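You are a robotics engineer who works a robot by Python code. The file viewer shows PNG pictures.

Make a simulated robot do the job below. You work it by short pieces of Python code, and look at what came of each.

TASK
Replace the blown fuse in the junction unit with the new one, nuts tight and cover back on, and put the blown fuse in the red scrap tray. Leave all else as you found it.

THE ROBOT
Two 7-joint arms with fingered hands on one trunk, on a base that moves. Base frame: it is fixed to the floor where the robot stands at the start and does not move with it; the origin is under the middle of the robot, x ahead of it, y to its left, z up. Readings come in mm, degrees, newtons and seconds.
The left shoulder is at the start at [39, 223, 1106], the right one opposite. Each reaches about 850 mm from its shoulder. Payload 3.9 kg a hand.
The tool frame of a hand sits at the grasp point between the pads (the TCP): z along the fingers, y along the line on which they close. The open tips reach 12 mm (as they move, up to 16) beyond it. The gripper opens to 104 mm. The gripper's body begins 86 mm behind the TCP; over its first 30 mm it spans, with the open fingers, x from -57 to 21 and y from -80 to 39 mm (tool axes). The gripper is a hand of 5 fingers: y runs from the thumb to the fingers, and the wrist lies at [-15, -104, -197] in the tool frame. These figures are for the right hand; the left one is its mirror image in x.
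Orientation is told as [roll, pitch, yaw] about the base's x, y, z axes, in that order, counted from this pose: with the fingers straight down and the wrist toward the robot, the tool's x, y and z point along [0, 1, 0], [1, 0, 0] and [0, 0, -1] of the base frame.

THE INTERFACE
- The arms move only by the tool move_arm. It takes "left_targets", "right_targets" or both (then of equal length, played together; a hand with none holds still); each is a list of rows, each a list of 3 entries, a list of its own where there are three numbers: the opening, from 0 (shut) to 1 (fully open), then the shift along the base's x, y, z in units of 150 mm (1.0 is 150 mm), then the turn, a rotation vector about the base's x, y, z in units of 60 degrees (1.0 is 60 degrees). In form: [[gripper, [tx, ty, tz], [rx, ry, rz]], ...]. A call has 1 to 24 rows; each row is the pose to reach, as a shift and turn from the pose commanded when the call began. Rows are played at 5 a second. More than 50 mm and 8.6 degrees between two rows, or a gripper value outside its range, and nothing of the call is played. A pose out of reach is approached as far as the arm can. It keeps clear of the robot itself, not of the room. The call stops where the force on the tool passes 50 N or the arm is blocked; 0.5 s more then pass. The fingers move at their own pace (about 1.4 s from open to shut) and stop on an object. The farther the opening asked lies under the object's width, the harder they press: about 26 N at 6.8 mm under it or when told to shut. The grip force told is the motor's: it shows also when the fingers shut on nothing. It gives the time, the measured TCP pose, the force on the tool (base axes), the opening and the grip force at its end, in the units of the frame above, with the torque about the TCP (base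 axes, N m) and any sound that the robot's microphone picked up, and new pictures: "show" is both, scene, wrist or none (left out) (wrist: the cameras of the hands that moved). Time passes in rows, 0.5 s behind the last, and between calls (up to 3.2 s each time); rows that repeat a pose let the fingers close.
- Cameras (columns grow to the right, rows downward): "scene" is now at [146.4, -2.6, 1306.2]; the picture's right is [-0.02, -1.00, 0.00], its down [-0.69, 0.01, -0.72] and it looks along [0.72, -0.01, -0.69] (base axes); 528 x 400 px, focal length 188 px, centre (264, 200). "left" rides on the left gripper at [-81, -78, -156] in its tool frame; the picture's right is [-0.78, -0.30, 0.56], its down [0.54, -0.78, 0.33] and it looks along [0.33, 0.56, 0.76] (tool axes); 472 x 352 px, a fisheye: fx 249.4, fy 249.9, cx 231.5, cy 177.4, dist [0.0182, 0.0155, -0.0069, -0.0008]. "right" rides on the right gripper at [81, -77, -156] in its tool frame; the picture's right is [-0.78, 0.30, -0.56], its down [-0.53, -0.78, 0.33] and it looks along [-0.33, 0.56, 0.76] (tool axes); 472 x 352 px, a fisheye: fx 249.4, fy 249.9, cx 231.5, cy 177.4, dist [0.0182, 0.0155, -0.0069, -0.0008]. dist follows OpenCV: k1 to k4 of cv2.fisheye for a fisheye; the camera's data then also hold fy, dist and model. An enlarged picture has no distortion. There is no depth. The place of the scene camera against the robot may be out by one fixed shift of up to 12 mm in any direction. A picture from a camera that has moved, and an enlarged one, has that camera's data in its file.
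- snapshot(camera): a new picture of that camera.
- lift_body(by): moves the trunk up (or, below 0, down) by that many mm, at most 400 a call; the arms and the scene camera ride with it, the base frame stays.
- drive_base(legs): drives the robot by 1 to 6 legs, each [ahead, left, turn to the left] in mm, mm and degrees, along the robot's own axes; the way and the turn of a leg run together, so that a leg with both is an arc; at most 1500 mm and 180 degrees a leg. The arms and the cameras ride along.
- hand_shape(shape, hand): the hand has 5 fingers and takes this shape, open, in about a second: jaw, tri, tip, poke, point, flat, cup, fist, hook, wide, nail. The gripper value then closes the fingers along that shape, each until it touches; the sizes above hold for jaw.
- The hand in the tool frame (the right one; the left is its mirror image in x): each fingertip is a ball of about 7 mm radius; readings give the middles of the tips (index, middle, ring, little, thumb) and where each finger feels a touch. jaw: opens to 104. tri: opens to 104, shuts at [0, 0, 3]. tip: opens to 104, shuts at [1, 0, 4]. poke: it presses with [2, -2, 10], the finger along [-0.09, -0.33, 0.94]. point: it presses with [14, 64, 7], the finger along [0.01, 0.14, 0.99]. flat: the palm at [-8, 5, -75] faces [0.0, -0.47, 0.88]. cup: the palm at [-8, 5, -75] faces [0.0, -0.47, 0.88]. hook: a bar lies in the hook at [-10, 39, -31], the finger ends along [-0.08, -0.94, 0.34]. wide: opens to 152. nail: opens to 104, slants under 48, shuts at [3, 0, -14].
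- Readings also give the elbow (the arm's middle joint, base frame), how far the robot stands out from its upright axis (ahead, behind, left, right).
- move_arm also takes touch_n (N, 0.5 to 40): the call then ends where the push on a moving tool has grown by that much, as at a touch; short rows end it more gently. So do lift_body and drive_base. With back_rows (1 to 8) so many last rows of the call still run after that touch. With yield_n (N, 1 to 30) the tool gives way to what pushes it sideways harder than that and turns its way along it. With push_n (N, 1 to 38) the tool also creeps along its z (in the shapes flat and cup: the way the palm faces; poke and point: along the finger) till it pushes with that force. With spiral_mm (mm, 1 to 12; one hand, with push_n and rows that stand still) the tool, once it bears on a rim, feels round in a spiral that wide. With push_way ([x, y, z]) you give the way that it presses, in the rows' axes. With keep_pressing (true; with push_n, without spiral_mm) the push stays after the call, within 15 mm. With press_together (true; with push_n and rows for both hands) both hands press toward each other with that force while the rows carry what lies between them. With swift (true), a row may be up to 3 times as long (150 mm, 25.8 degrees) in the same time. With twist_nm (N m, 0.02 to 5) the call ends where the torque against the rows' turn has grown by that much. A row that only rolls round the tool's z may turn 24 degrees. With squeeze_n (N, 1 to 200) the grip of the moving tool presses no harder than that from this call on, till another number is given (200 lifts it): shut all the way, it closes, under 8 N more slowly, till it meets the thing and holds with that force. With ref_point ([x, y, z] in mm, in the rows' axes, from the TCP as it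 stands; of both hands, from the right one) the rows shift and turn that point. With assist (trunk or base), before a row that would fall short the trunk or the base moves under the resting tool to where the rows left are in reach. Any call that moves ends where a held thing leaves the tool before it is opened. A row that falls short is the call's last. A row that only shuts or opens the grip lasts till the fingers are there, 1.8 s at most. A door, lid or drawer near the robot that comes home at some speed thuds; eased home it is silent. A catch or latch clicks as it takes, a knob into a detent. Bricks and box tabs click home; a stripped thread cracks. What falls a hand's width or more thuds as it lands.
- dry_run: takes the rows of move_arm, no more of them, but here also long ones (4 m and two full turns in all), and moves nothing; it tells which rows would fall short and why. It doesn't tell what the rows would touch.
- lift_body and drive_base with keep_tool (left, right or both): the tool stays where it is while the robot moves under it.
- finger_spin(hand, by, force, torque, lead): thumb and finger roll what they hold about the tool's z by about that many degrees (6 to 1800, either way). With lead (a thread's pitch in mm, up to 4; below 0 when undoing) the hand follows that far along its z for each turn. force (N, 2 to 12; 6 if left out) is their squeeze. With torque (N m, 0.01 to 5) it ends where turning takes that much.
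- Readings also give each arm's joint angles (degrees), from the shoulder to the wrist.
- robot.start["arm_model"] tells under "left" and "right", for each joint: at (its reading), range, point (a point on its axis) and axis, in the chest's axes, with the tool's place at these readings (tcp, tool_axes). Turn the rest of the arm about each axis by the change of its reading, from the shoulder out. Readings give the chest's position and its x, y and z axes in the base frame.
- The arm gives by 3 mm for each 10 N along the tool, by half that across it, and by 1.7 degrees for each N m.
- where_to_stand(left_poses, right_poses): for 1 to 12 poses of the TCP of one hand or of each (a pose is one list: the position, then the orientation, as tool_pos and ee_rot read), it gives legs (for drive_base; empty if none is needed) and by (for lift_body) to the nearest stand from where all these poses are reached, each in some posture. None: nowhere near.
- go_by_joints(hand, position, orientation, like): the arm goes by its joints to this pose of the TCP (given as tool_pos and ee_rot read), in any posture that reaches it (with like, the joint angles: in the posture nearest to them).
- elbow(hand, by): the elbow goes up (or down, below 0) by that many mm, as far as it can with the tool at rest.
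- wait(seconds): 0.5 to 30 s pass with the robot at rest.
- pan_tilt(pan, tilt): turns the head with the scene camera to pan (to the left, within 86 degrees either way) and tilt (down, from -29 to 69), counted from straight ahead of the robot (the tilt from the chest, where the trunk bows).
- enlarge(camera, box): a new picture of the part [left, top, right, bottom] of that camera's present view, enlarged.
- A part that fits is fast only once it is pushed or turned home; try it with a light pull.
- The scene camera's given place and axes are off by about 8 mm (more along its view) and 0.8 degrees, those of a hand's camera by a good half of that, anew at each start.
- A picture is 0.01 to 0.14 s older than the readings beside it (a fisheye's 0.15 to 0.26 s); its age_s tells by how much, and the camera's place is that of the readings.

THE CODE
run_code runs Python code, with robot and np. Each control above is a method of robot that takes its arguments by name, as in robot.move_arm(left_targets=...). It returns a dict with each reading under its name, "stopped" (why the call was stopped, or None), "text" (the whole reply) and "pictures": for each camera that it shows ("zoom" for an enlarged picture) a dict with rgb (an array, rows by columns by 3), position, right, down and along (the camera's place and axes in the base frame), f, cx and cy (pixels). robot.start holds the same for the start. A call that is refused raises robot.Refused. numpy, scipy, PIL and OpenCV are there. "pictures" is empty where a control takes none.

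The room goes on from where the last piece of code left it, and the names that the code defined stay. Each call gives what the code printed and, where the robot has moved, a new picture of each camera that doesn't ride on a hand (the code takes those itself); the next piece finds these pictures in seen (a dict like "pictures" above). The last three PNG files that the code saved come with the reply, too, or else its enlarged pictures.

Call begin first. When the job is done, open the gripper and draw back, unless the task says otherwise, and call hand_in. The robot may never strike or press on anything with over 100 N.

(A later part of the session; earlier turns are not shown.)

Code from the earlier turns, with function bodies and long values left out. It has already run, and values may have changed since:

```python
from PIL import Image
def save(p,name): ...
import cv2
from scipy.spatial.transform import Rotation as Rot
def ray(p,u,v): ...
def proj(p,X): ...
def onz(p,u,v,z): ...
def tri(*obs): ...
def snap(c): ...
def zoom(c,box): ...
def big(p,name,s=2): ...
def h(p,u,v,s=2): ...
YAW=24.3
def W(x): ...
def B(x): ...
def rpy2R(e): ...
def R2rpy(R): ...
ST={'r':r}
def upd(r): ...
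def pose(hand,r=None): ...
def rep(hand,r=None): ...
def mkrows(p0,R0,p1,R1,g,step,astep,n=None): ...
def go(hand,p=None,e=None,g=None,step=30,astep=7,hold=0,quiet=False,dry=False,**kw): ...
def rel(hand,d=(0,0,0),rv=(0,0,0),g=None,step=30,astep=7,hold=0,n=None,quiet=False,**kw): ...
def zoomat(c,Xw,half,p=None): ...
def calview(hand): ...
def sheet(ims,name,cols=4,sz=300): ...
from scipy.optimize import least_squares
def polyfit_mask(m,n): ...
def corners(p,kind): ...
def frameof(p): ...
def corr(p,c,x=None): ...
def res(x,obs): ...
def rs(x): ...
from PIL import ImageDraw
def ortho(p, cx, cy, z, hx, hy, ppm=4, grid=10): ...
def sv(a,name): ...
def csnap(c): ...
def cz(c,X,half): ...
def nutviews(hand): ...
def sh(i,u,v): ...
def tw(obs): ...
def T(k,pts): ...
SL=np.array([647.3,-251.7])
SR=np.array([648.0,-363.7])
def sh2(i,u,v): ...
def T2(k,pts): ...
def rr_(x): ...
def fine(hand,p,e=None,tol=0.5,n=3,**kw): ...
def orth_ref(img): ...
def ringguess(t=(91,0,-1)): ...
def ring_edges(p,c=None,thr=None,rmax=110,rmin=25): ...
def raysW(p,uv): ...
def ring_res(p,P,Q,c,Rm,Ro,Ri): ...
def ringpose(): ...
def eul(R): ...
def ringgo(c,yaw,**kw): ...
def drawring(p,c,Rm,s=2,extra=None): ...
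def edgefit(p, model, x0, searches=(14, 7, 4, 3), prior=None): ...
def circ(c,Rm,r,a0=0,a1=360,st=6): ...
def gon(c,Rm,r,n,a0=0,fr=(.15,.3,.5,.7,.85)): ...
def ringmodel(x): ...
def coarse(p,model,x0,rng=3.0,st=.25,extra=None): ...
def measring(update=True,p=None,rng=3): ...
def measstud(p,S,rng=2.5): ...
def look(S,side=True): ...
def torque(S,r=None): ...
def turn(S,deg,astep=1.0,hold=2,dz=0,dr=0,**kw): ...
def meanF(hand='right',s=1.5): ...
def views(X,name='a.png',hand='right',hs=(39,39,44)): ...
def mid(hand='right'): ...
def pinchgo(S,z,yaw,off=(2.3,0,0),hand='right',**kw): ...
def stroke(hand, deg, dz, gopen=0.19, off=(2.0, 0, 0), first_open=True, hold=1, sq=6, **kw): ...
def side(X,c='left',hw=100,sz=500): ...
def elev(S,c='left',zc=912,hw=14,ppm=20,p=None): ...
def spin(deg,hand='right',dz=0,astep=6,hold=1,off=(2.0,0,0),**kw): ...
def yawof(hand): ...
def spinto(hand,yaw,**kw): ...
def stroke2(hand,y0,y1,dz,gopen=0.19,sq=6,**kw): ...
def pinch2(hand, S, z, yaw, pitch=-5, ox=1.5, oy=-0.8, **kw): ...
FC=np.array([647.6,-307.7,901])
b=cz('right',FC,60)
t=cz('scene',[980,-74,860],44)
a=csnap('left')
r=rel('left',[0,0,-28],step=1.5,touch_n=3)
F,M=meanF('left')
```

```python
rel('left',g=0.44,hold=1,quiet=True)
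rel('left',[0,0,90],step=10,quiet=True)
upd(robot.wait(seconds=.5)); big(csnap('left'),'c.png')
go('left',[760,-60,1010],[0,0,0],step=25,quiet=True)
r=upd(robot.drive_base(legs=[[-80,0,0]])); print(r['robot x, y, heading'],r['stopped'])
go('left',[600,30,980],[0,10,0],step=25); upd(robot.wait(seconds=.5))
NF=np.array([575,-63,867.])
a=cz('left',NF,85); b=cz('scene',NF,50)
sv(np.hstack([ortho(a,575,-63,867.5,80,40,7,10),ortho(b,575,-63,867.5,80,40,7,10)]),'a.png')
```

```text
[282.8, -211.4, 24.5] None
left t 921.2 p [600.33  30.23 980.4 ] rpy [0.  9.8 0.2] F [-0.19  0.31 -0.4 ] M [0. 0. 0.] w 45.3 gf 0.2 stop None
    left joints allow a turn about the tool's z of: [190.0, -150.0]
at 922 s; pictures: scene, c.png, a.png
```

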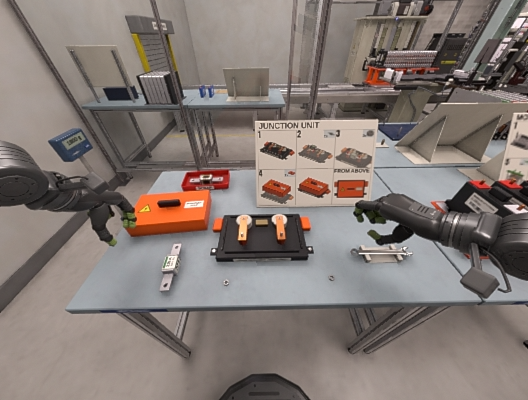

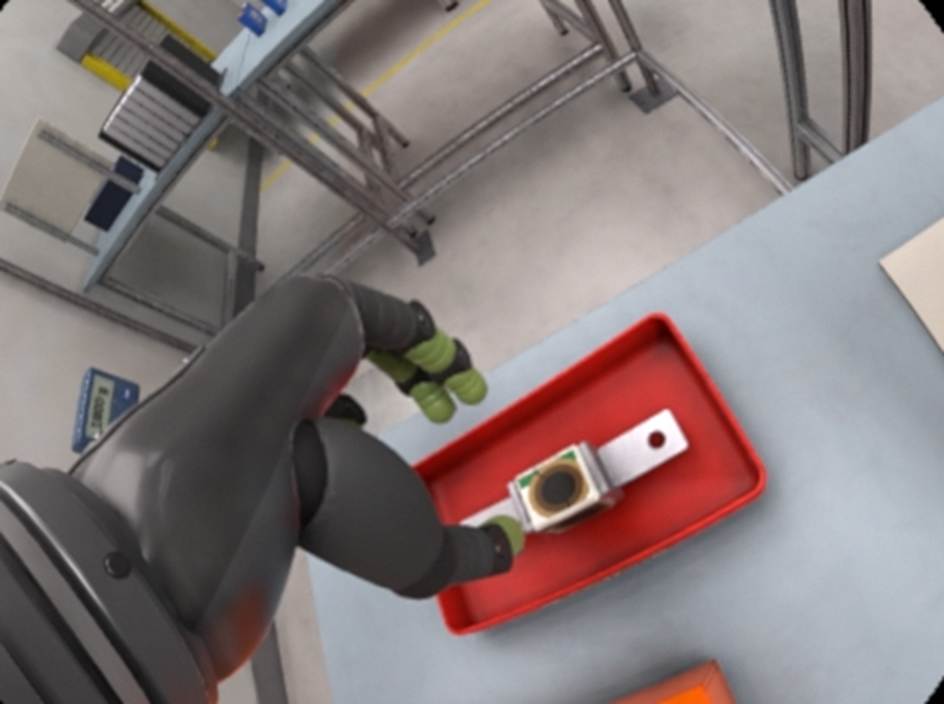

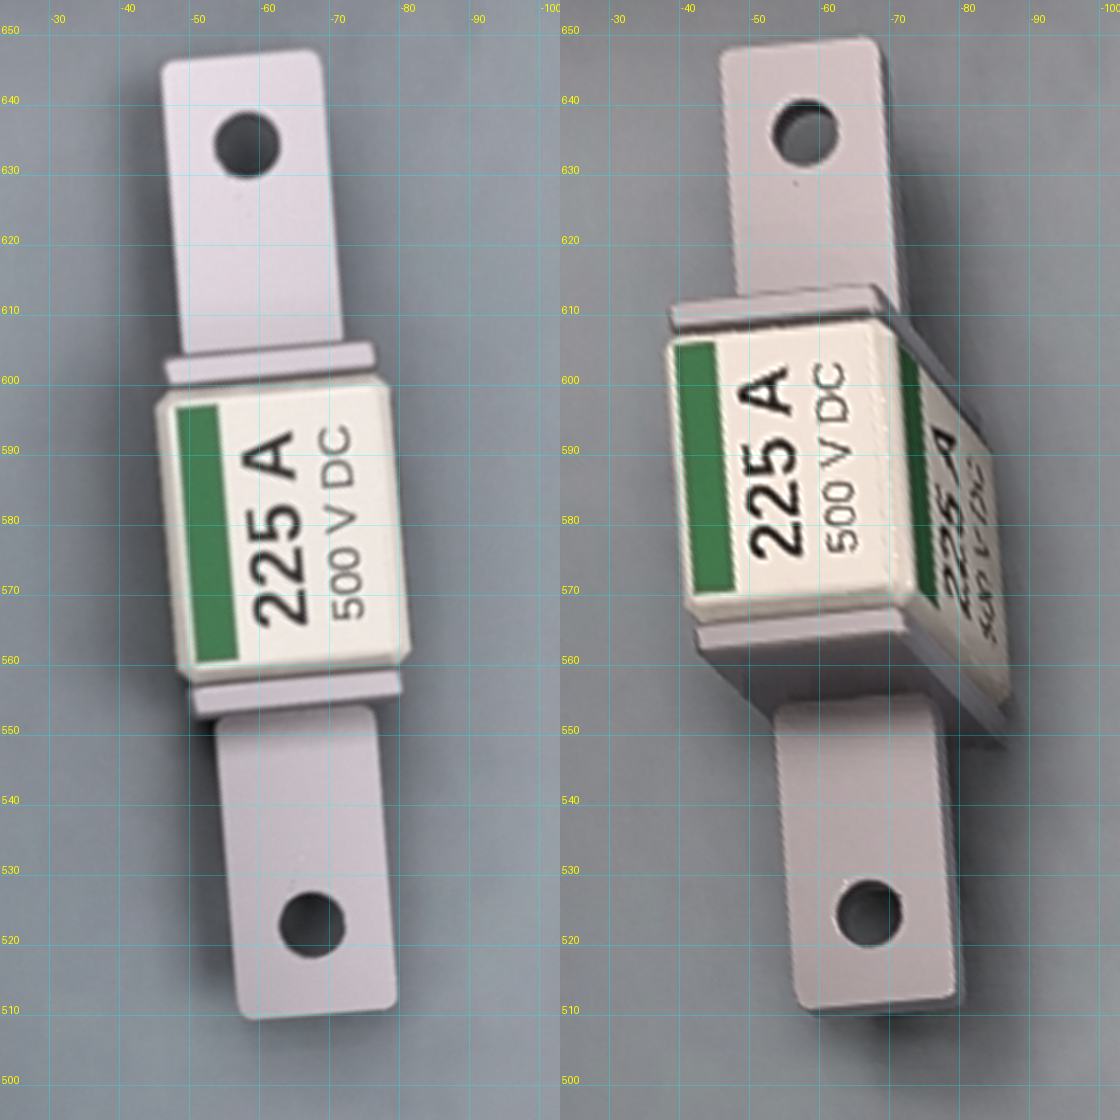

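```python
go('left',[578.5,-61.6,960],[0,0,94.8],dry=True)
go('left',[578.5,-61.6,960],[0,0,94.8],g=0.5,step=15,astep=6)
print(ST['r']['left_joint angles'],ST['r']['left_elbow'])
go('left',[578.5,-61.6,872],[0,0,94.8],dry=True)
```

```text
every row is in reach
left fingertips at the last pose, as now bent (base frame): [[545.0, 212.0, 956.0], [531.0, 204.0, 956.0], [533.0, 164.0, 1015.0], [525.0, 157.0, 1022.0], [567.0, 154.0, 957.0]]
left t 925.6 p [578.14 -61.68 960.7 ] rpy [-0.1  0.2 94.9] F [ 0.23 -0.21  0.6 ] M [-0.04  0.01  0.01] w 51.2 gf 0.0 stop None
    left joints allow a turn about the tool's z of: [320.0, -10.0]
[119.1, 36.8, -117.1, 112.6, 94.4, -107.6, 163.5] [372.1, 270.6, 1245.4]
every row is in reach
left fingertips at the last pose, as now bent (base frame): [[543.0, 215.0, 867.0], [529.0, 206.0, 867.0], [534.0, 164.0, 926.0], [525.0, 157.0, 933.0], [569.0, 152.0, 868.0]]
at 926 s; pictures: scene
```

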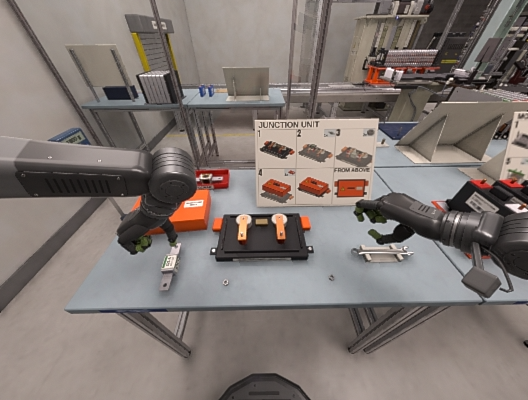

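```python
go('left',[578.5,-61.6,900],[0,0,94.8],step=15,quiet=True)
go('left',[578.5,-61.6,871],[0,0,94.8],step=3,touch_n=3)
rel('left',g=0.0,hold=2,squeeze_n=20); print(ST['r']['left_fingertips'])
a=cz('left',NF,100)
rel('left',[0,0,20],step=4,quiet=True)
rel('left',[0,0,70],step=15,quiet=True)
go('left',[647,-307.7,945],[0,0,0.3],step=15,astep=5)
go('right',[660,-500,975],[0,-30,40],step=20,quiet=True)
upd(robot.wait(seconds=.5))
b=cz('left',[647,-340,935],70); c=cz('right',[647,-307,925],70)
sv(np.hstack([a['rgb'],b['rgb'],c['rgb']]),'a.png')
```

```text
left t 929.9 p [579.26 -61.63 872.2 ] rpy [ 0.1  0.1 94.8] F [-0.68  0.2  -0.2 ] M [0.   0.01 0.01] w 51.2 gf 0.1 stop None
    left joints allow a turn about the tool's z of: [130.0, 0.0]
left t 932.0 p [579.03 -61.42 871.9 ] rpy [ 0.   0.1 94.7] F [ 0.27 -0.12  1.1 ] M [ 0.   -0.01  0.  ] w 23.8 gf 19.9 stop None
    left_touch: [[-7.7, 14.0, 4.7], [8.3, 14.6, 2.8], -, -, [0.1, -19.0, 3.1]]
    left joints allow a turn about the tool's z of: [130.0, 0.0]
[[-8.1, 18.1, 4.0], [9.2, 18.8, 2.7], [24.5, -7.4, -63.6], [35.8, -8.2, -68.5], [-0.3, -21.8, 2.2]]
left t 939.3 p [ 646.91 -308.88  944.  ] rpy [ 0.  -0.2  0.2] F [-0.53 -0.2  -1.1 ] M [-0.03 -0.03 -0.02] w 22.4 gf 20.5 stop None
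    left_touch: [[-8.8, 13.9, 4.5], [9.3, 14.3, 2.9], -, -, [0.7, -19.0, 3.2]]
    left joints allow a turn about the tool's z of: [220.0, -110.0]
at 942 s; pictures: scene, a.png
```

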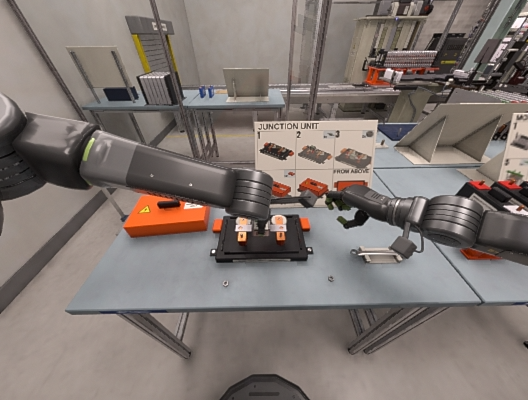

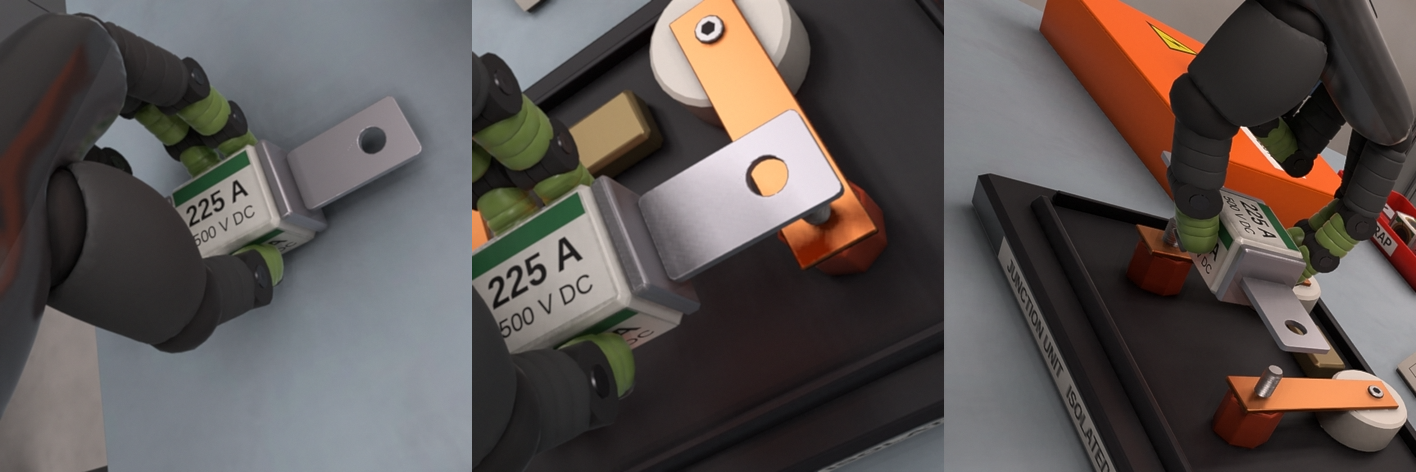

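```python
def seg(a,b,n):
    a=np.array(a,float);b=np.array(b,float); t=(np.arange(n)+.5)/n
    return a+t[:,None]*(b-a), np.tile((b-a)/np.linalg.norm(b-a),(n,1))
def fuse_local(hw=11.3,L=68.7,zt=1.5,zs=16.2,stripe=True,sgn=-1):
    S=[seg([hw,sgn*30,zt],[hw,sgn*(L-3),zt],25),seg([-hw,sgn*30,zt],[-hw,sgn*(L-3),zt],25),seg([-hw+3,sgn*L,zt],[hw-3,sgn*L,zt],14),circ(np.array([0,sgn*56,zt]),np.eye(3),4.75,st=12)]
    if stripe: S+=[seg([13.2,12,zs],[13.2,-16,zs],16),seg([7.5,12,zs],[7.5,-16,zs],16),seg([12.5,-17.3,zs],[8,-17.3,zs],5)]
    return np.vstack([s[0] for s in S]),np.vstack([s[1] for s in S])
def mk(loc):
    def m(x):
        Rm=Rot.from_euler('ZXY',x[3:6],degrees=True).as_matrix(); return x[:3]+loc[0]@Rm.T,loc[1]@Rm.T
    return m
def drawpts(p,X,s=2,col=(0,255,0)):
    im=Image.fromarray(p['rgb']); im=im.resize((im.width*s,im.height*s),Image.LANCZOS); d=ImageDraw.Draw(im)
    for u,v in (proj(p,B(X))+.5)*s-.5: d.ellipse([u-1.2,v-1.2,u+1.2,v+1.2],fill=col)
    return np.array(im)
m=mk(fuse_local(stripe=False))
x=coarse(a,m,[578.6,-62.7,866,94.8,0,0],3); xa,q=edgefit(a,m,x,(5,3,2.5),prior=[5,5,5,10,10,10]); print('on table',xa,q)
p_,R_=pose('left')
x=coarse(b,m,[p_[0]-2,p_[1],p_[2]-5,0,0,0],5); xb,q=edgefit(b,m,x,(8,5,3,2.5),prior=[5,5,5,10,10,10]); print('air',xb,q)
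x=coarse(c,m,xb,3); xc,q=edgefit(c,m,x,(4,3,2.5),prior=[3,3,3,10,10,10]); print('air R',xc,q)
mm=mk(fuse_local())
sv(drawpts(b,mm(xb)[0]),'a.png');sv(drawpts(c,mm(xc)[0]),'b.png');sv(drawpts(a,mm(xa)[0]),'c.png')
```

```text
on table [578.11 -63.67 868.32  93.35   1.09  -0.22] 1.0
air [ 640.74 -307.99  952.42    0.14    3.36    6.58] 0.8936170212765957
air R [ 641.8  -311.43  950.91   -0.11    0.87    5.79] 0.776595744680851
at 942 s; pictures: a.png, b.png, c.png
```

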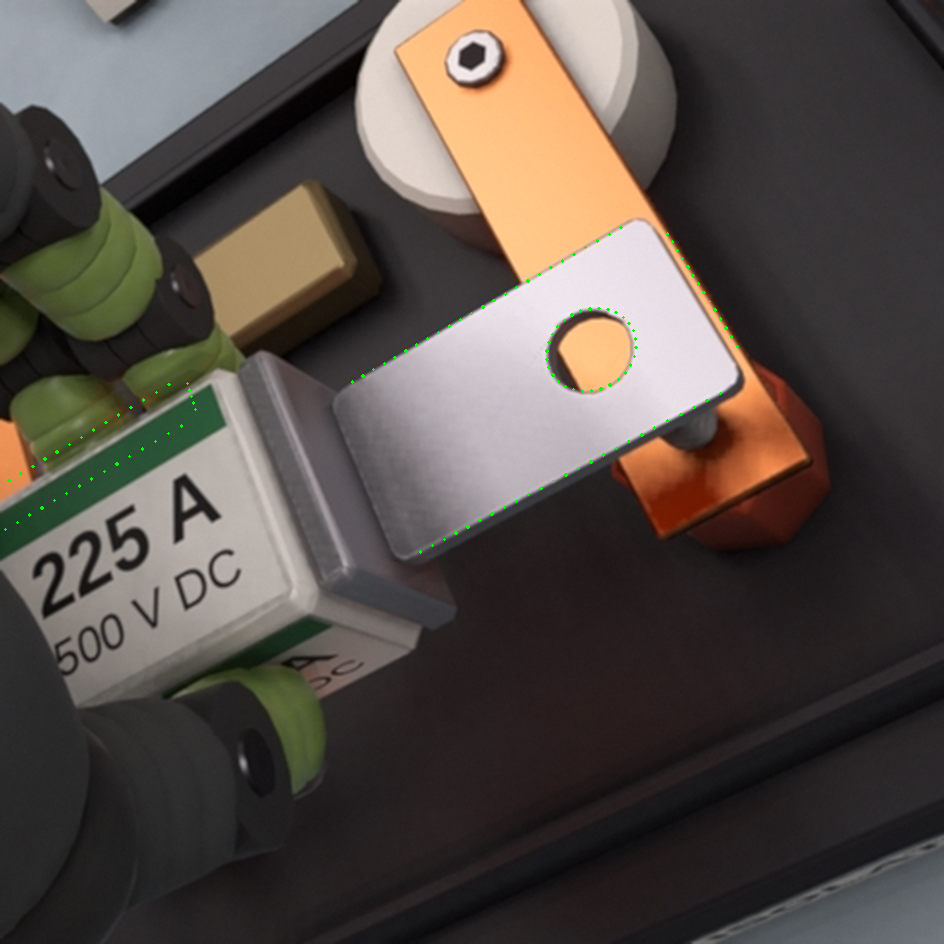

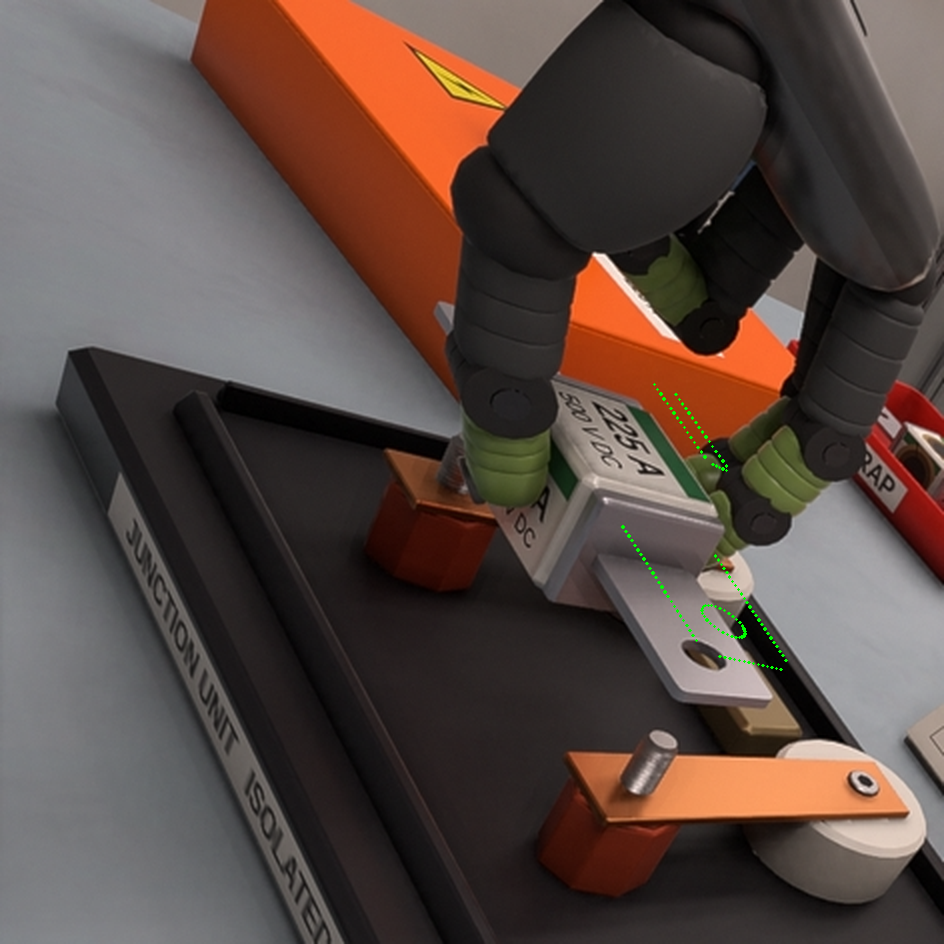

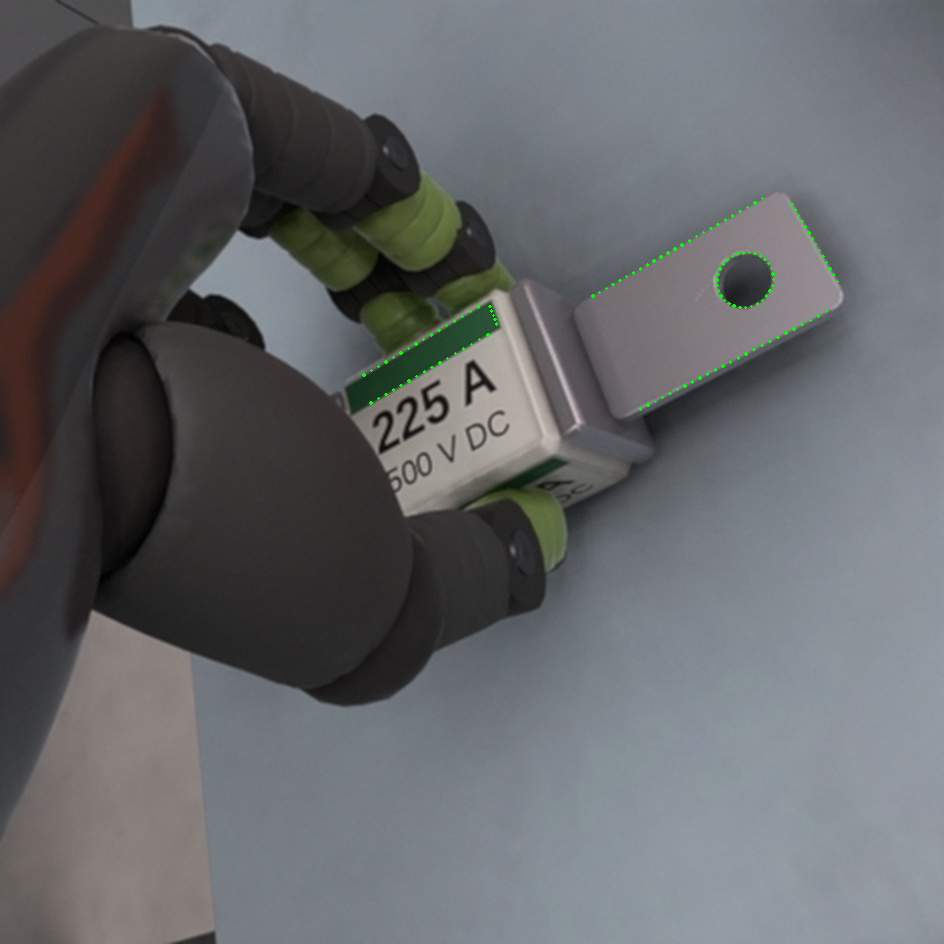

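```python
def fit_multi(ps,model,x0,searches=(6,4,3,2.5),prior=(3,3,3,5,5,5),camsig=0.7):
    A=[cv2.GaussianBlur(p['rgb'].astype(np.float32),(0,0),0.9) for p in ps]
    x=np.r_[x0,np.zeros(3*len(ps))]; nx=len(x0)
    for sr in searches:
        D=[]
        for i,(p,a) in enumerate(zip(ps,A)):
            X,Tn=model(x[:nx]); X=X+x[nx+3*i:nx+3*i+3]
            uv=proj(p,B(X)); t=proj(p,B(X+.05*Tn))-uv; t/=np.linalg.norm(t,axis=1)[:,None]; n=np.stack([-t[:,1],t[:,0]],1)
            ss_=np.arange(-sr,sr+.01,.25); xy=(uv[:,None]+ss_[None,:,None]*n[:,None]).astype(np.float32)
            v=cv2.remap(a,xy[...,0].copy(),xy[...,1].copy(),cv2.INTER_LINEAR)
            g=np.linalg.norm(v[:,4:]-v[:,:-4],axis=2); k=(np.minimum(g,45)*np.exp(-.5*(ss_[2:-2]/sr)**2)+.02*g).argmax(1); w=np.minimum(g.max(1)/15,1)
            w*= (uv[:,0]>2)&(uv[:,0]<a.shape[1]-3)&(uv[:,1]>2)&(uv[:,1]<a.shape[0]-3)
            D.append((uv+ss_[2:-2][k][:,None]*n,n,w))
        def rf(y):
            X=model(y[:nx])[0]
            return np.concatenate([w*((proj(p,B(X+y[nx+3*i:nx+3*i+3]))-E)*n).sum(1) for i,(p,(E,n,w)) in enumerate(zip(ps,D))]+[(y[:nx]-x0)/np.array(prior),y[nx:]/camsig])
        f=least_squares(rf,x,loss='soft_l1',f_scale=.5); x=f.x
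    return x[:nx],x[nx:].reshape(-1,3),np.mean(abs(f.fun)<.8)
mm=mk(fuse_local(zs=16.2,L=68.6))
xa2,d,q=fit_multi([a],mm,np.r_[578.1,-63.5,866.5,93.4,0,0]); print(xa2,d,q)
x0=coarse(b,mm,[p_[0]-2,p_[1],p_[2]-5.5,-1.3,0,3],4)
xb,d,q=fit_multi([b],mm,x0,(10,6,4,3,2.5)); print(xb,d,q)
xb,d,q=fit_multi([b,c],mm,xb,(6,4,3,2.5)); print(xb,d,q)
sv(drawpts(b,mm(xb)[0]+d[0]),'a.png');sv(drawpts(c,mm(xb)[0]+d[1]),'b.png')
```

```text
[578.07 -63.38 867.67  93.36   1.17  -0.95] [[-0.    0.01  0.05]] 0.9857142857142858
[ 646.63 -306.16  939.25   -0.85    1.07   -1.21] [[0.01 0.01 0.02]] 0.9928571428571429
[ 646.66 -306.7   938.38   -1.16    0.28   -1.19] [[ 0.13  0.48  0.47]
 [-0.12 -0.68 -0.83]] 0.9744525547445255
at 942 s; pictures: a.png, b.png
```

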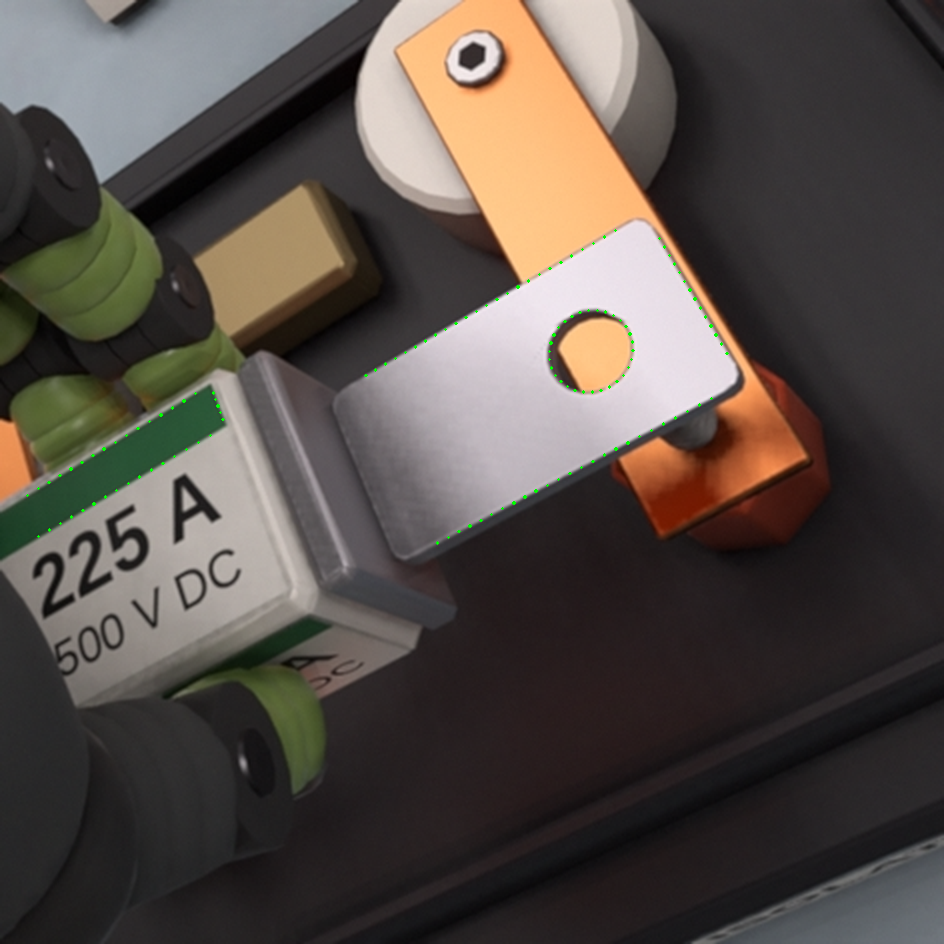

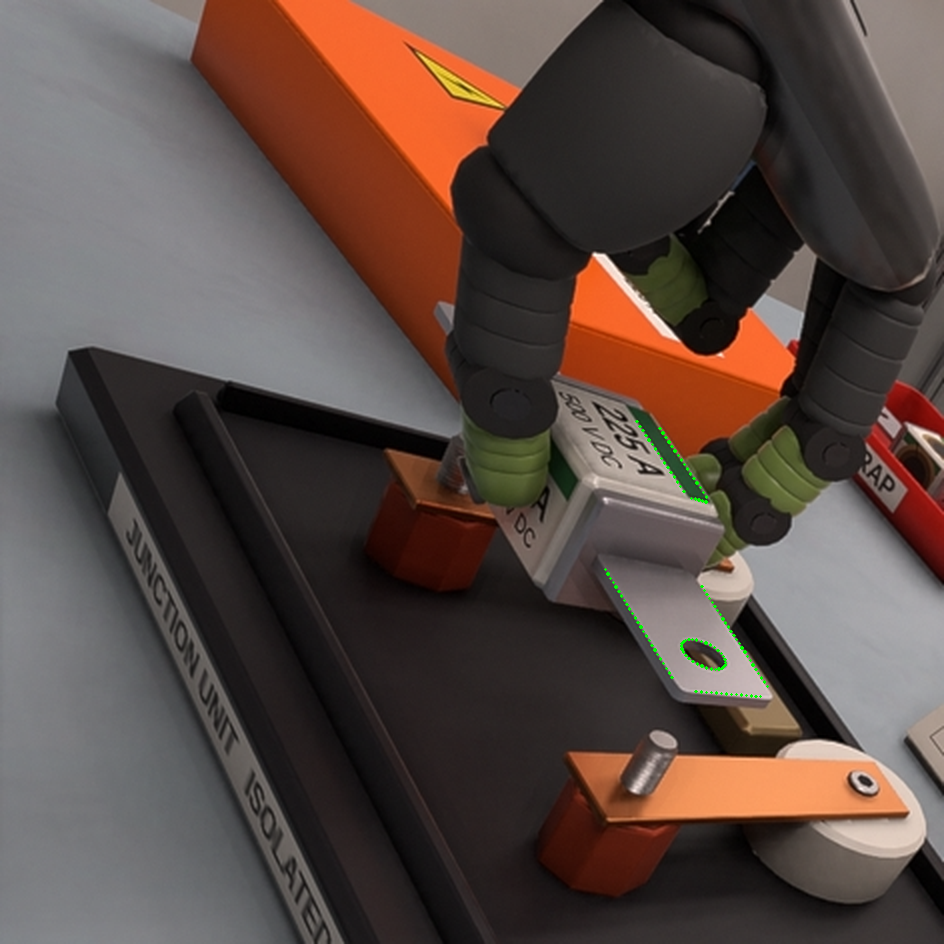

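```python
rel('left',[1.0,-1.0,-20.5],[0,0,1.35],step=3,hold=2,touch_n=3)
def fusecheck(x0):
    upd(robot.wait(seconds=.5))
    b=cz('left',[647,-340,915],70); c=cz('right',[647,-335,915],45)
    x=coarse(b,mm,x0,2.5); x,d,q=fit_multi([b],mm,x,(6,4,3,2.5)); x,d,q=fit_multi([b,c],mm,x,(6,4,3,2.5)); print('fuse',x,d.ravel(),q)
    Rm=Rot.from_euler('ZXY',x[3:6],degrees=True).as_matrix(); print('holes',x[:3]+Rm@[0,56,1.5],x[:3]+Rm@[0,-56,1.5])
    ims=[]
    for cam,S in (('left',SR),('right',SR),('scene',SL),('scene',SR)):
        ims.append(side([*S,915],cam,hw=110 if cam=='left' else 70 if cam=='right' else 45,sz=460) if cam!='scene' else side2([*S,915]))
    sv(np.hstack(ims),'a.png'); return x
def side2(X,hw=45,sz=460):
    p=cz('scene',X,44); u,v=proj(p,B(X))[0].astype(int)
    return np.array(Image.fromarray(p['rgb']).crop((u-hw,v-hw,u+hw,v+hw)).resize((sz,sz),Image.LANCZOS))
xf=fusecheck(np.r_[647.65,-307.7,918,0.3,0.3,-1.2])
```

```text
left t 943.9 p [ 649.11 -307.89  923.1 ] rpy [0.1 0.  1.9] F [ 1.09 -0.49 -2.8 ] M [-0.01  0.02 -0.01] w 22.4 gf 20.2 stop None
    left_touch: [[-9.5, 14.3, 4.2], [9.2, 13.9, 3.1], -, -, [-0.7, -18.2, 2.7]]
    left joints allow a turn about the tool's z of: [220.0, -110.0]
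fuse [ 647.07 -305.89  917.      0.55    0.77   -0.75] [-0.05  0.75  0.01  0.05 -2.19 -0.02] 0.9817518248175182
holes [ 646.51 -249.92  919.25] [ 647.58 -361.9   917.75]
at 944 s; pictures: scene, a.png
```

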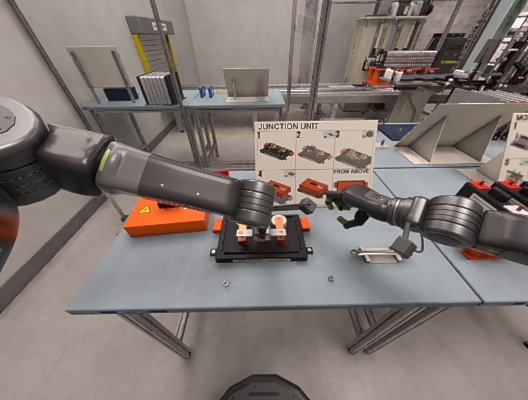

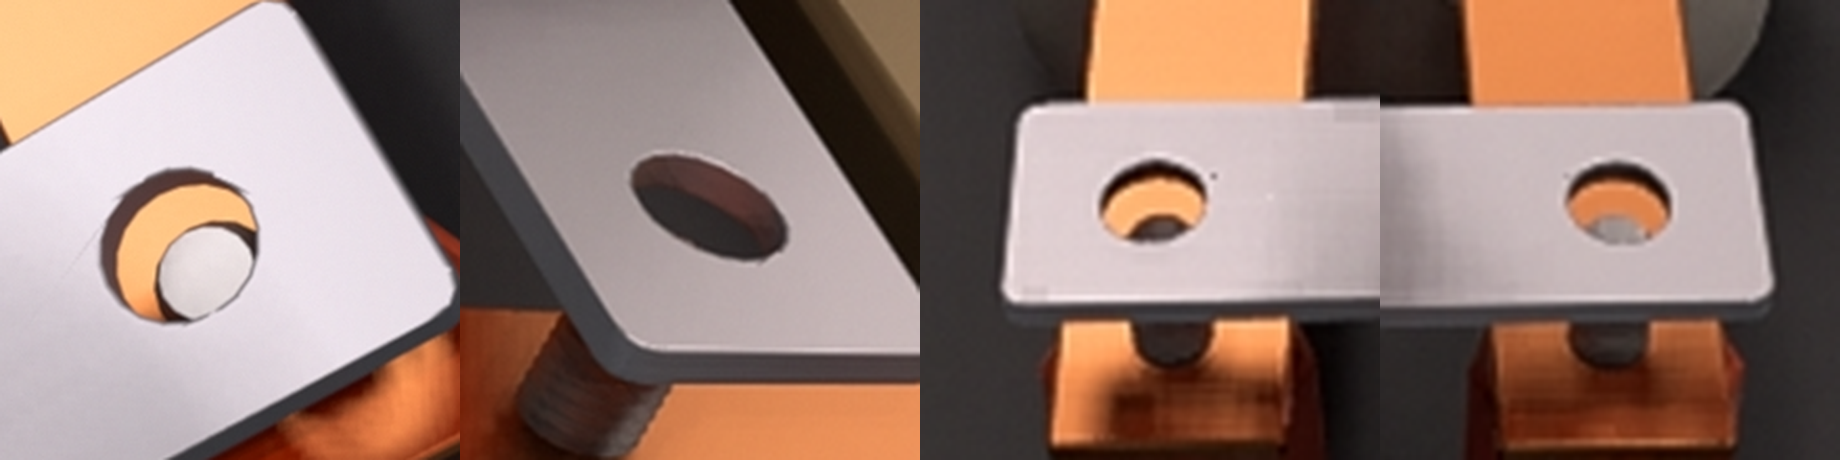

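```python
r=rel('left',[0.2,0,-7],step=0.8,touch_n=4)
ims=[side2([*SL,910]),side2([*SR,910])]
if not r['stopped']:
    r=rel('left',[0,0,-14],step=1,touch_n=4)
F,M=meanF('left'); print(F,M)
ims+=[side2([*SL,905]),side2([*SR,905])]
sv(np.hstack(ims),'a.png'); big(cz('right',[647,-320,900],50),'b.png')
```

```text
left t 946.4 p [ 648.41 -307.25  917.2 ] rpy [ 0.1 -0.1  1.9] F [-0.06 -0.85 -1.5 ] M [ 0.01  0.04 -0.03] w 22.4 gf 20.0 stop None
    left_touch: [[-9.3, 14.6, 4.3], [8.3, 14.2, 3.4], -, -, [-1.0, -17.6, 3.3]]
    left joints allow a turn about the tool's z of: [60.0, -110.0]
left t 950.0 p [ 647.37 -308.1   905.5 ] rpy [0.1 0.  1.8] F [ 0.08  0.18 -1.2 ] M [ 0.   -0.02 -0.01] w 22.6 gf 20.0 stop stopped in row 14 (left hand): the force on the tool changed by as much as was asked; the commanded pose now lies on the row's line, as far along as the tool got
    left_touch: [[-8.7, 13.3, 4.3], [9.4, 13.6, 3.0], -, -, [-0.9, -18.4, 3.7]]
    left joints allow a turn about the tool's z of: [50.0, -110.0]
    stopped in row 14 (left hand): the force on the tool changed by as much as was asked; the commanded pose now lies on the row's line, as far along as the tool got
[ 1.78  0.29 -0.9 ] [-0.03 -0.03 -0.01]
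at 951 s; pictures: scene, a.png, b.png
```

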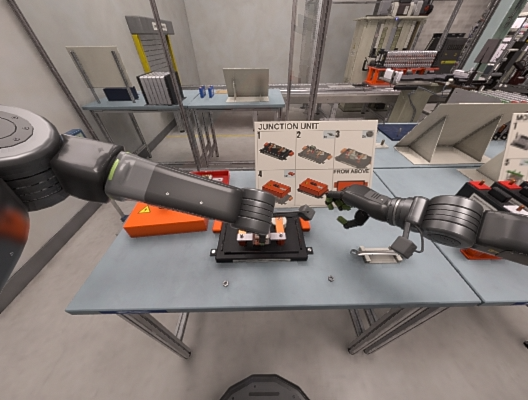

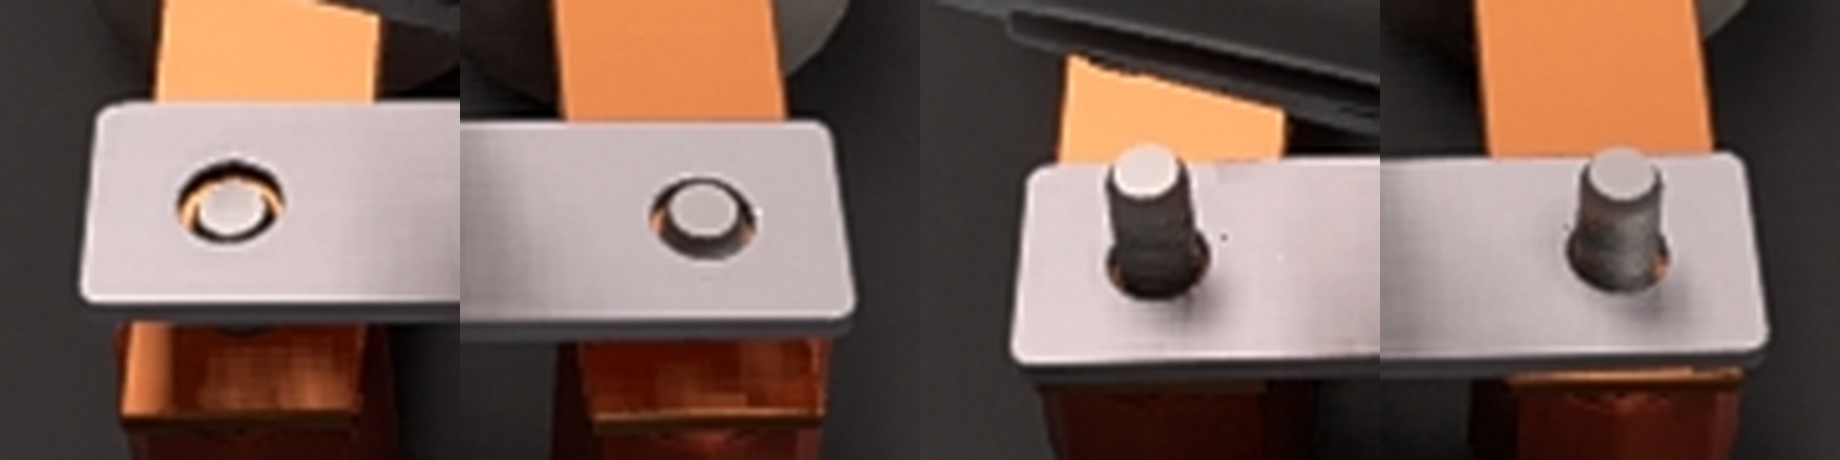

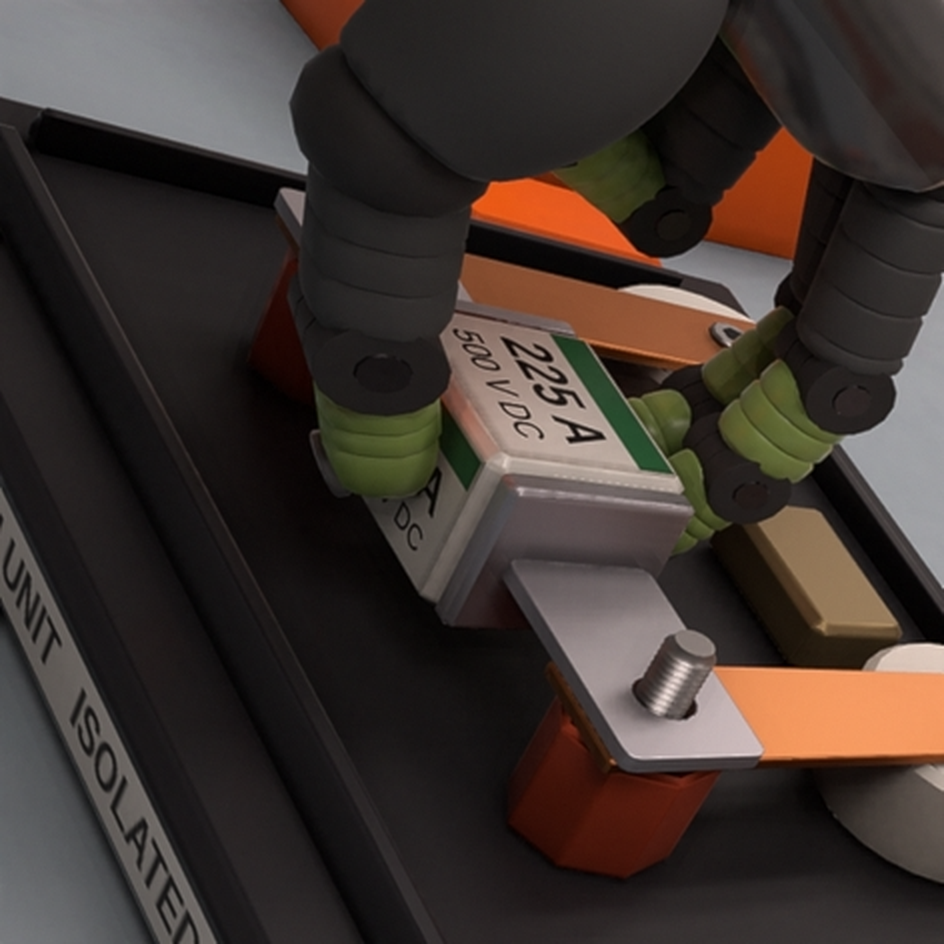

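```python
rel('left',[0.5,0,-1.2],step=0.6,hold=2)
rel('left',g=0.48,hold=1,quiet=True)
rel('left',[0,0,60],step=8,quiet=True)
sv(np.hstack([side2([*SL,905]),side2([*SR,905]),side([*SR,905],'right',90,460),side([*SL,905],'right',70,460)]),'a.png')
r=upd(robot.hand_shape(shape='nail',hand='left'))
rel('left',g=0.22,hold=2,quiet=True)
go('left',[560,-215,950],[0,0,-24],step=15,quiet=True)
pinch2('left',[534.2,-214.5],885,-24,pitch=0,ox=2.5,step=12)
upd(robot.wait(seconds=.5))
def nutmodel(x,z=None):
    Rm=Rot.from_euler('ZXY',x[3:6],degrees=True).as_matrix()
    a=gon(x[:3],Rm,7.45,6,fr=(.12,.25,.38,.5,.62,.75,.88)); b=circ(x[:3],Rm,4.6,st=12); return np.vstack([a[0],b[0]]),np.vstack([a[1],b[1]])
p=cz('left',[534.2,-214.5,856],39)
sv(ortho(p,534.2,-214.5,856.5,16,16,16,5),'b.png')
```

```text
left t 952.5 p [ 647.46 -308.14  905.2 ] rpy [ 0.1 -0.1  1.9] F [0.16 0.36 2.5 ] M [-0.06 -0.01 -0.03] w 22.3 gf 20.1 stop None
    left_touch: [[-8.9, 14.0, 3.7], [9.6, 13.9, 3.5], -, -, [-0.8, -17.8, 3.1]]
    left joints allow a turn about the tool's z of: [50.0, -110.0]
left t 963.3 p [ 537.95 -213.38  878.  ] rpy [  0.    0.5 -24. ] F [-0.07 -0.41 -0.1 ] M [0.02 0.01 0.  ] w 23.3 gf 0.0 stop None
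    left joints allow a turn about the tool's z of: [40.0, -100.0]
at 964 s; pictures: scene, a.png, b.png
```

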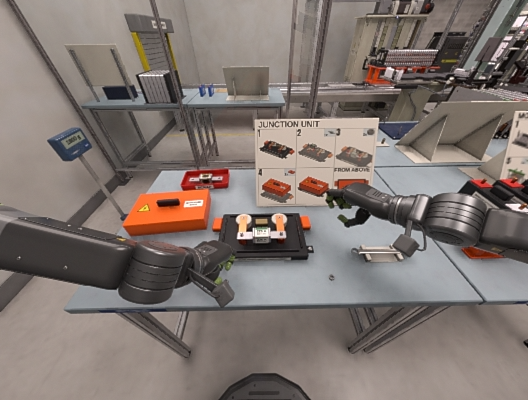

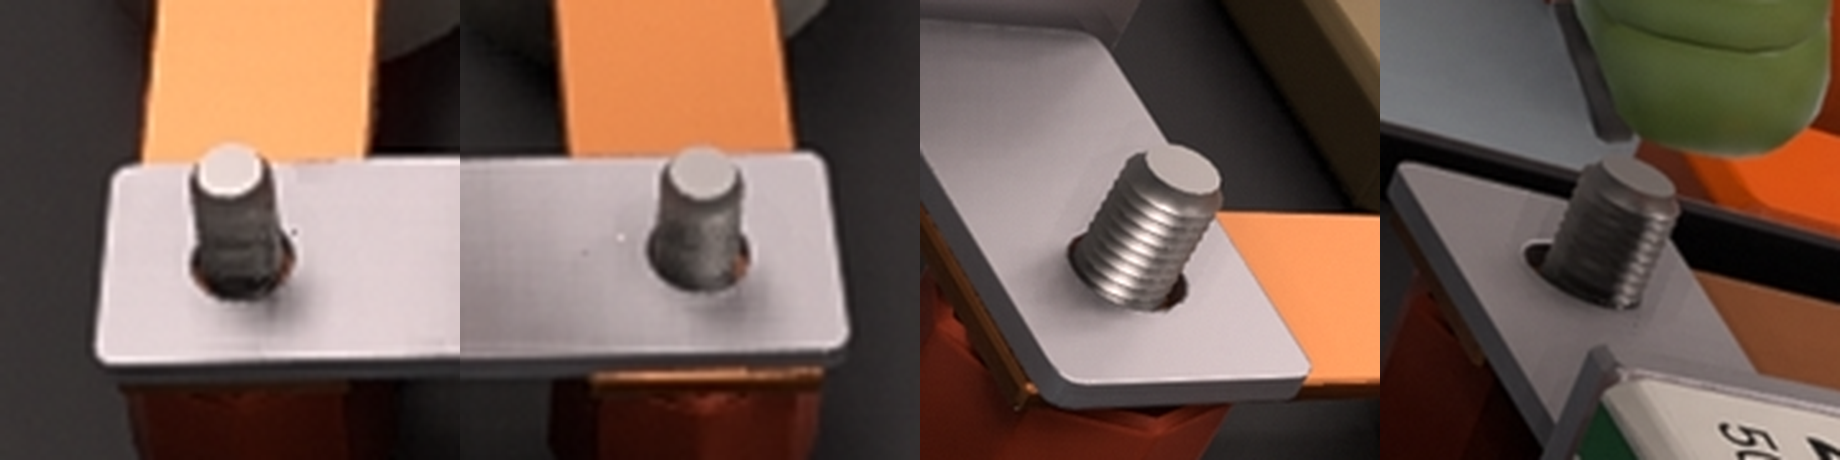

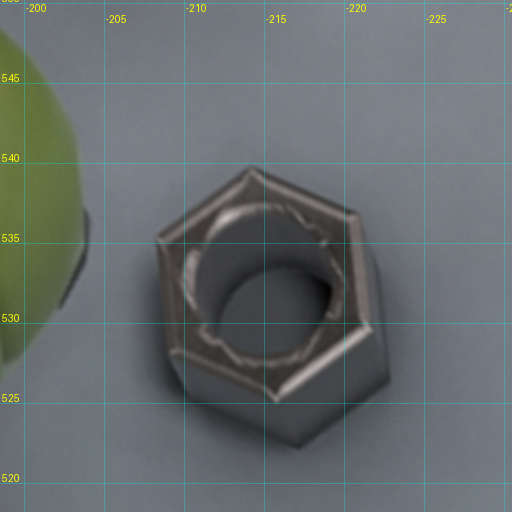

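```python
NOM={'left':np.array([-81,-78,-156.]),'right':np.array([81,-77,-156.])}
def tz(hand,X,half=39):
    p_,R_=pose(hand)
    def fix(p):
        q=dict(p); q['position']=B(p_+R_@NOM[hand]); return corr(q,hand)
    return fix(zoomat(hand,X,half,fix(snap(hand))))
def findnut(hand,xy,z,ang,rng=3,save='b.png'):
    upd(robot.wait(seconds=.5)); p=tz(hand,[*xy,z])
    m=lambda x:nutmodel(np.r_[x[0],x[1],z,x[2],0,0])
    x=coarse(p,m,[*xy,ang],rng); x,q=edgefit(p,m,x,(5,3,2.5)); p_,R_=pose(hand)
    print('nut',x,'q %.2f'%q,'in tool',R_.T@(np.r_[x[:2],z]-p_))
    sv(drawpts(p,m(x)[0]),save); return x
x=findnut('left',[533.3,-214.8],856.5,6)
pinch2('left',x[:2],861,-24,pitch=0,ox=2.5,step=4,hold=2)
x=findnut('left',x[:2],856.5,6); print(ST['r']['left_fingertips'])
```

```text
nut [ 533.65 -215.21    5.81] q 0.67 in tool [-3.29 -3.09 21.83]
left t 966.0 p [ 532.97 -212.01  854.7 ] rpy [  0.   -0.1 -24. ] F [ 1.17 -0.09  0.  ] M [ 0.   -0.01  0.01] w 23.3 gf 0.1 stop None
    left joints allow a turn about the tool's z of: [40.0, -90.0]
nut [ 531.82 -213.82    1.89] q 0.60 in tool [-2.12 -0.32 -1.6 ]
[[-2.4, 18.5, -14.3], [8.9, -4.7, -46.5], [25.3, -7.6, -53.8], [37.7, -9.2, -61.7], [-2.5, -19.4, -15.0]]
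at 967 s; pictures: scene, b.png
```

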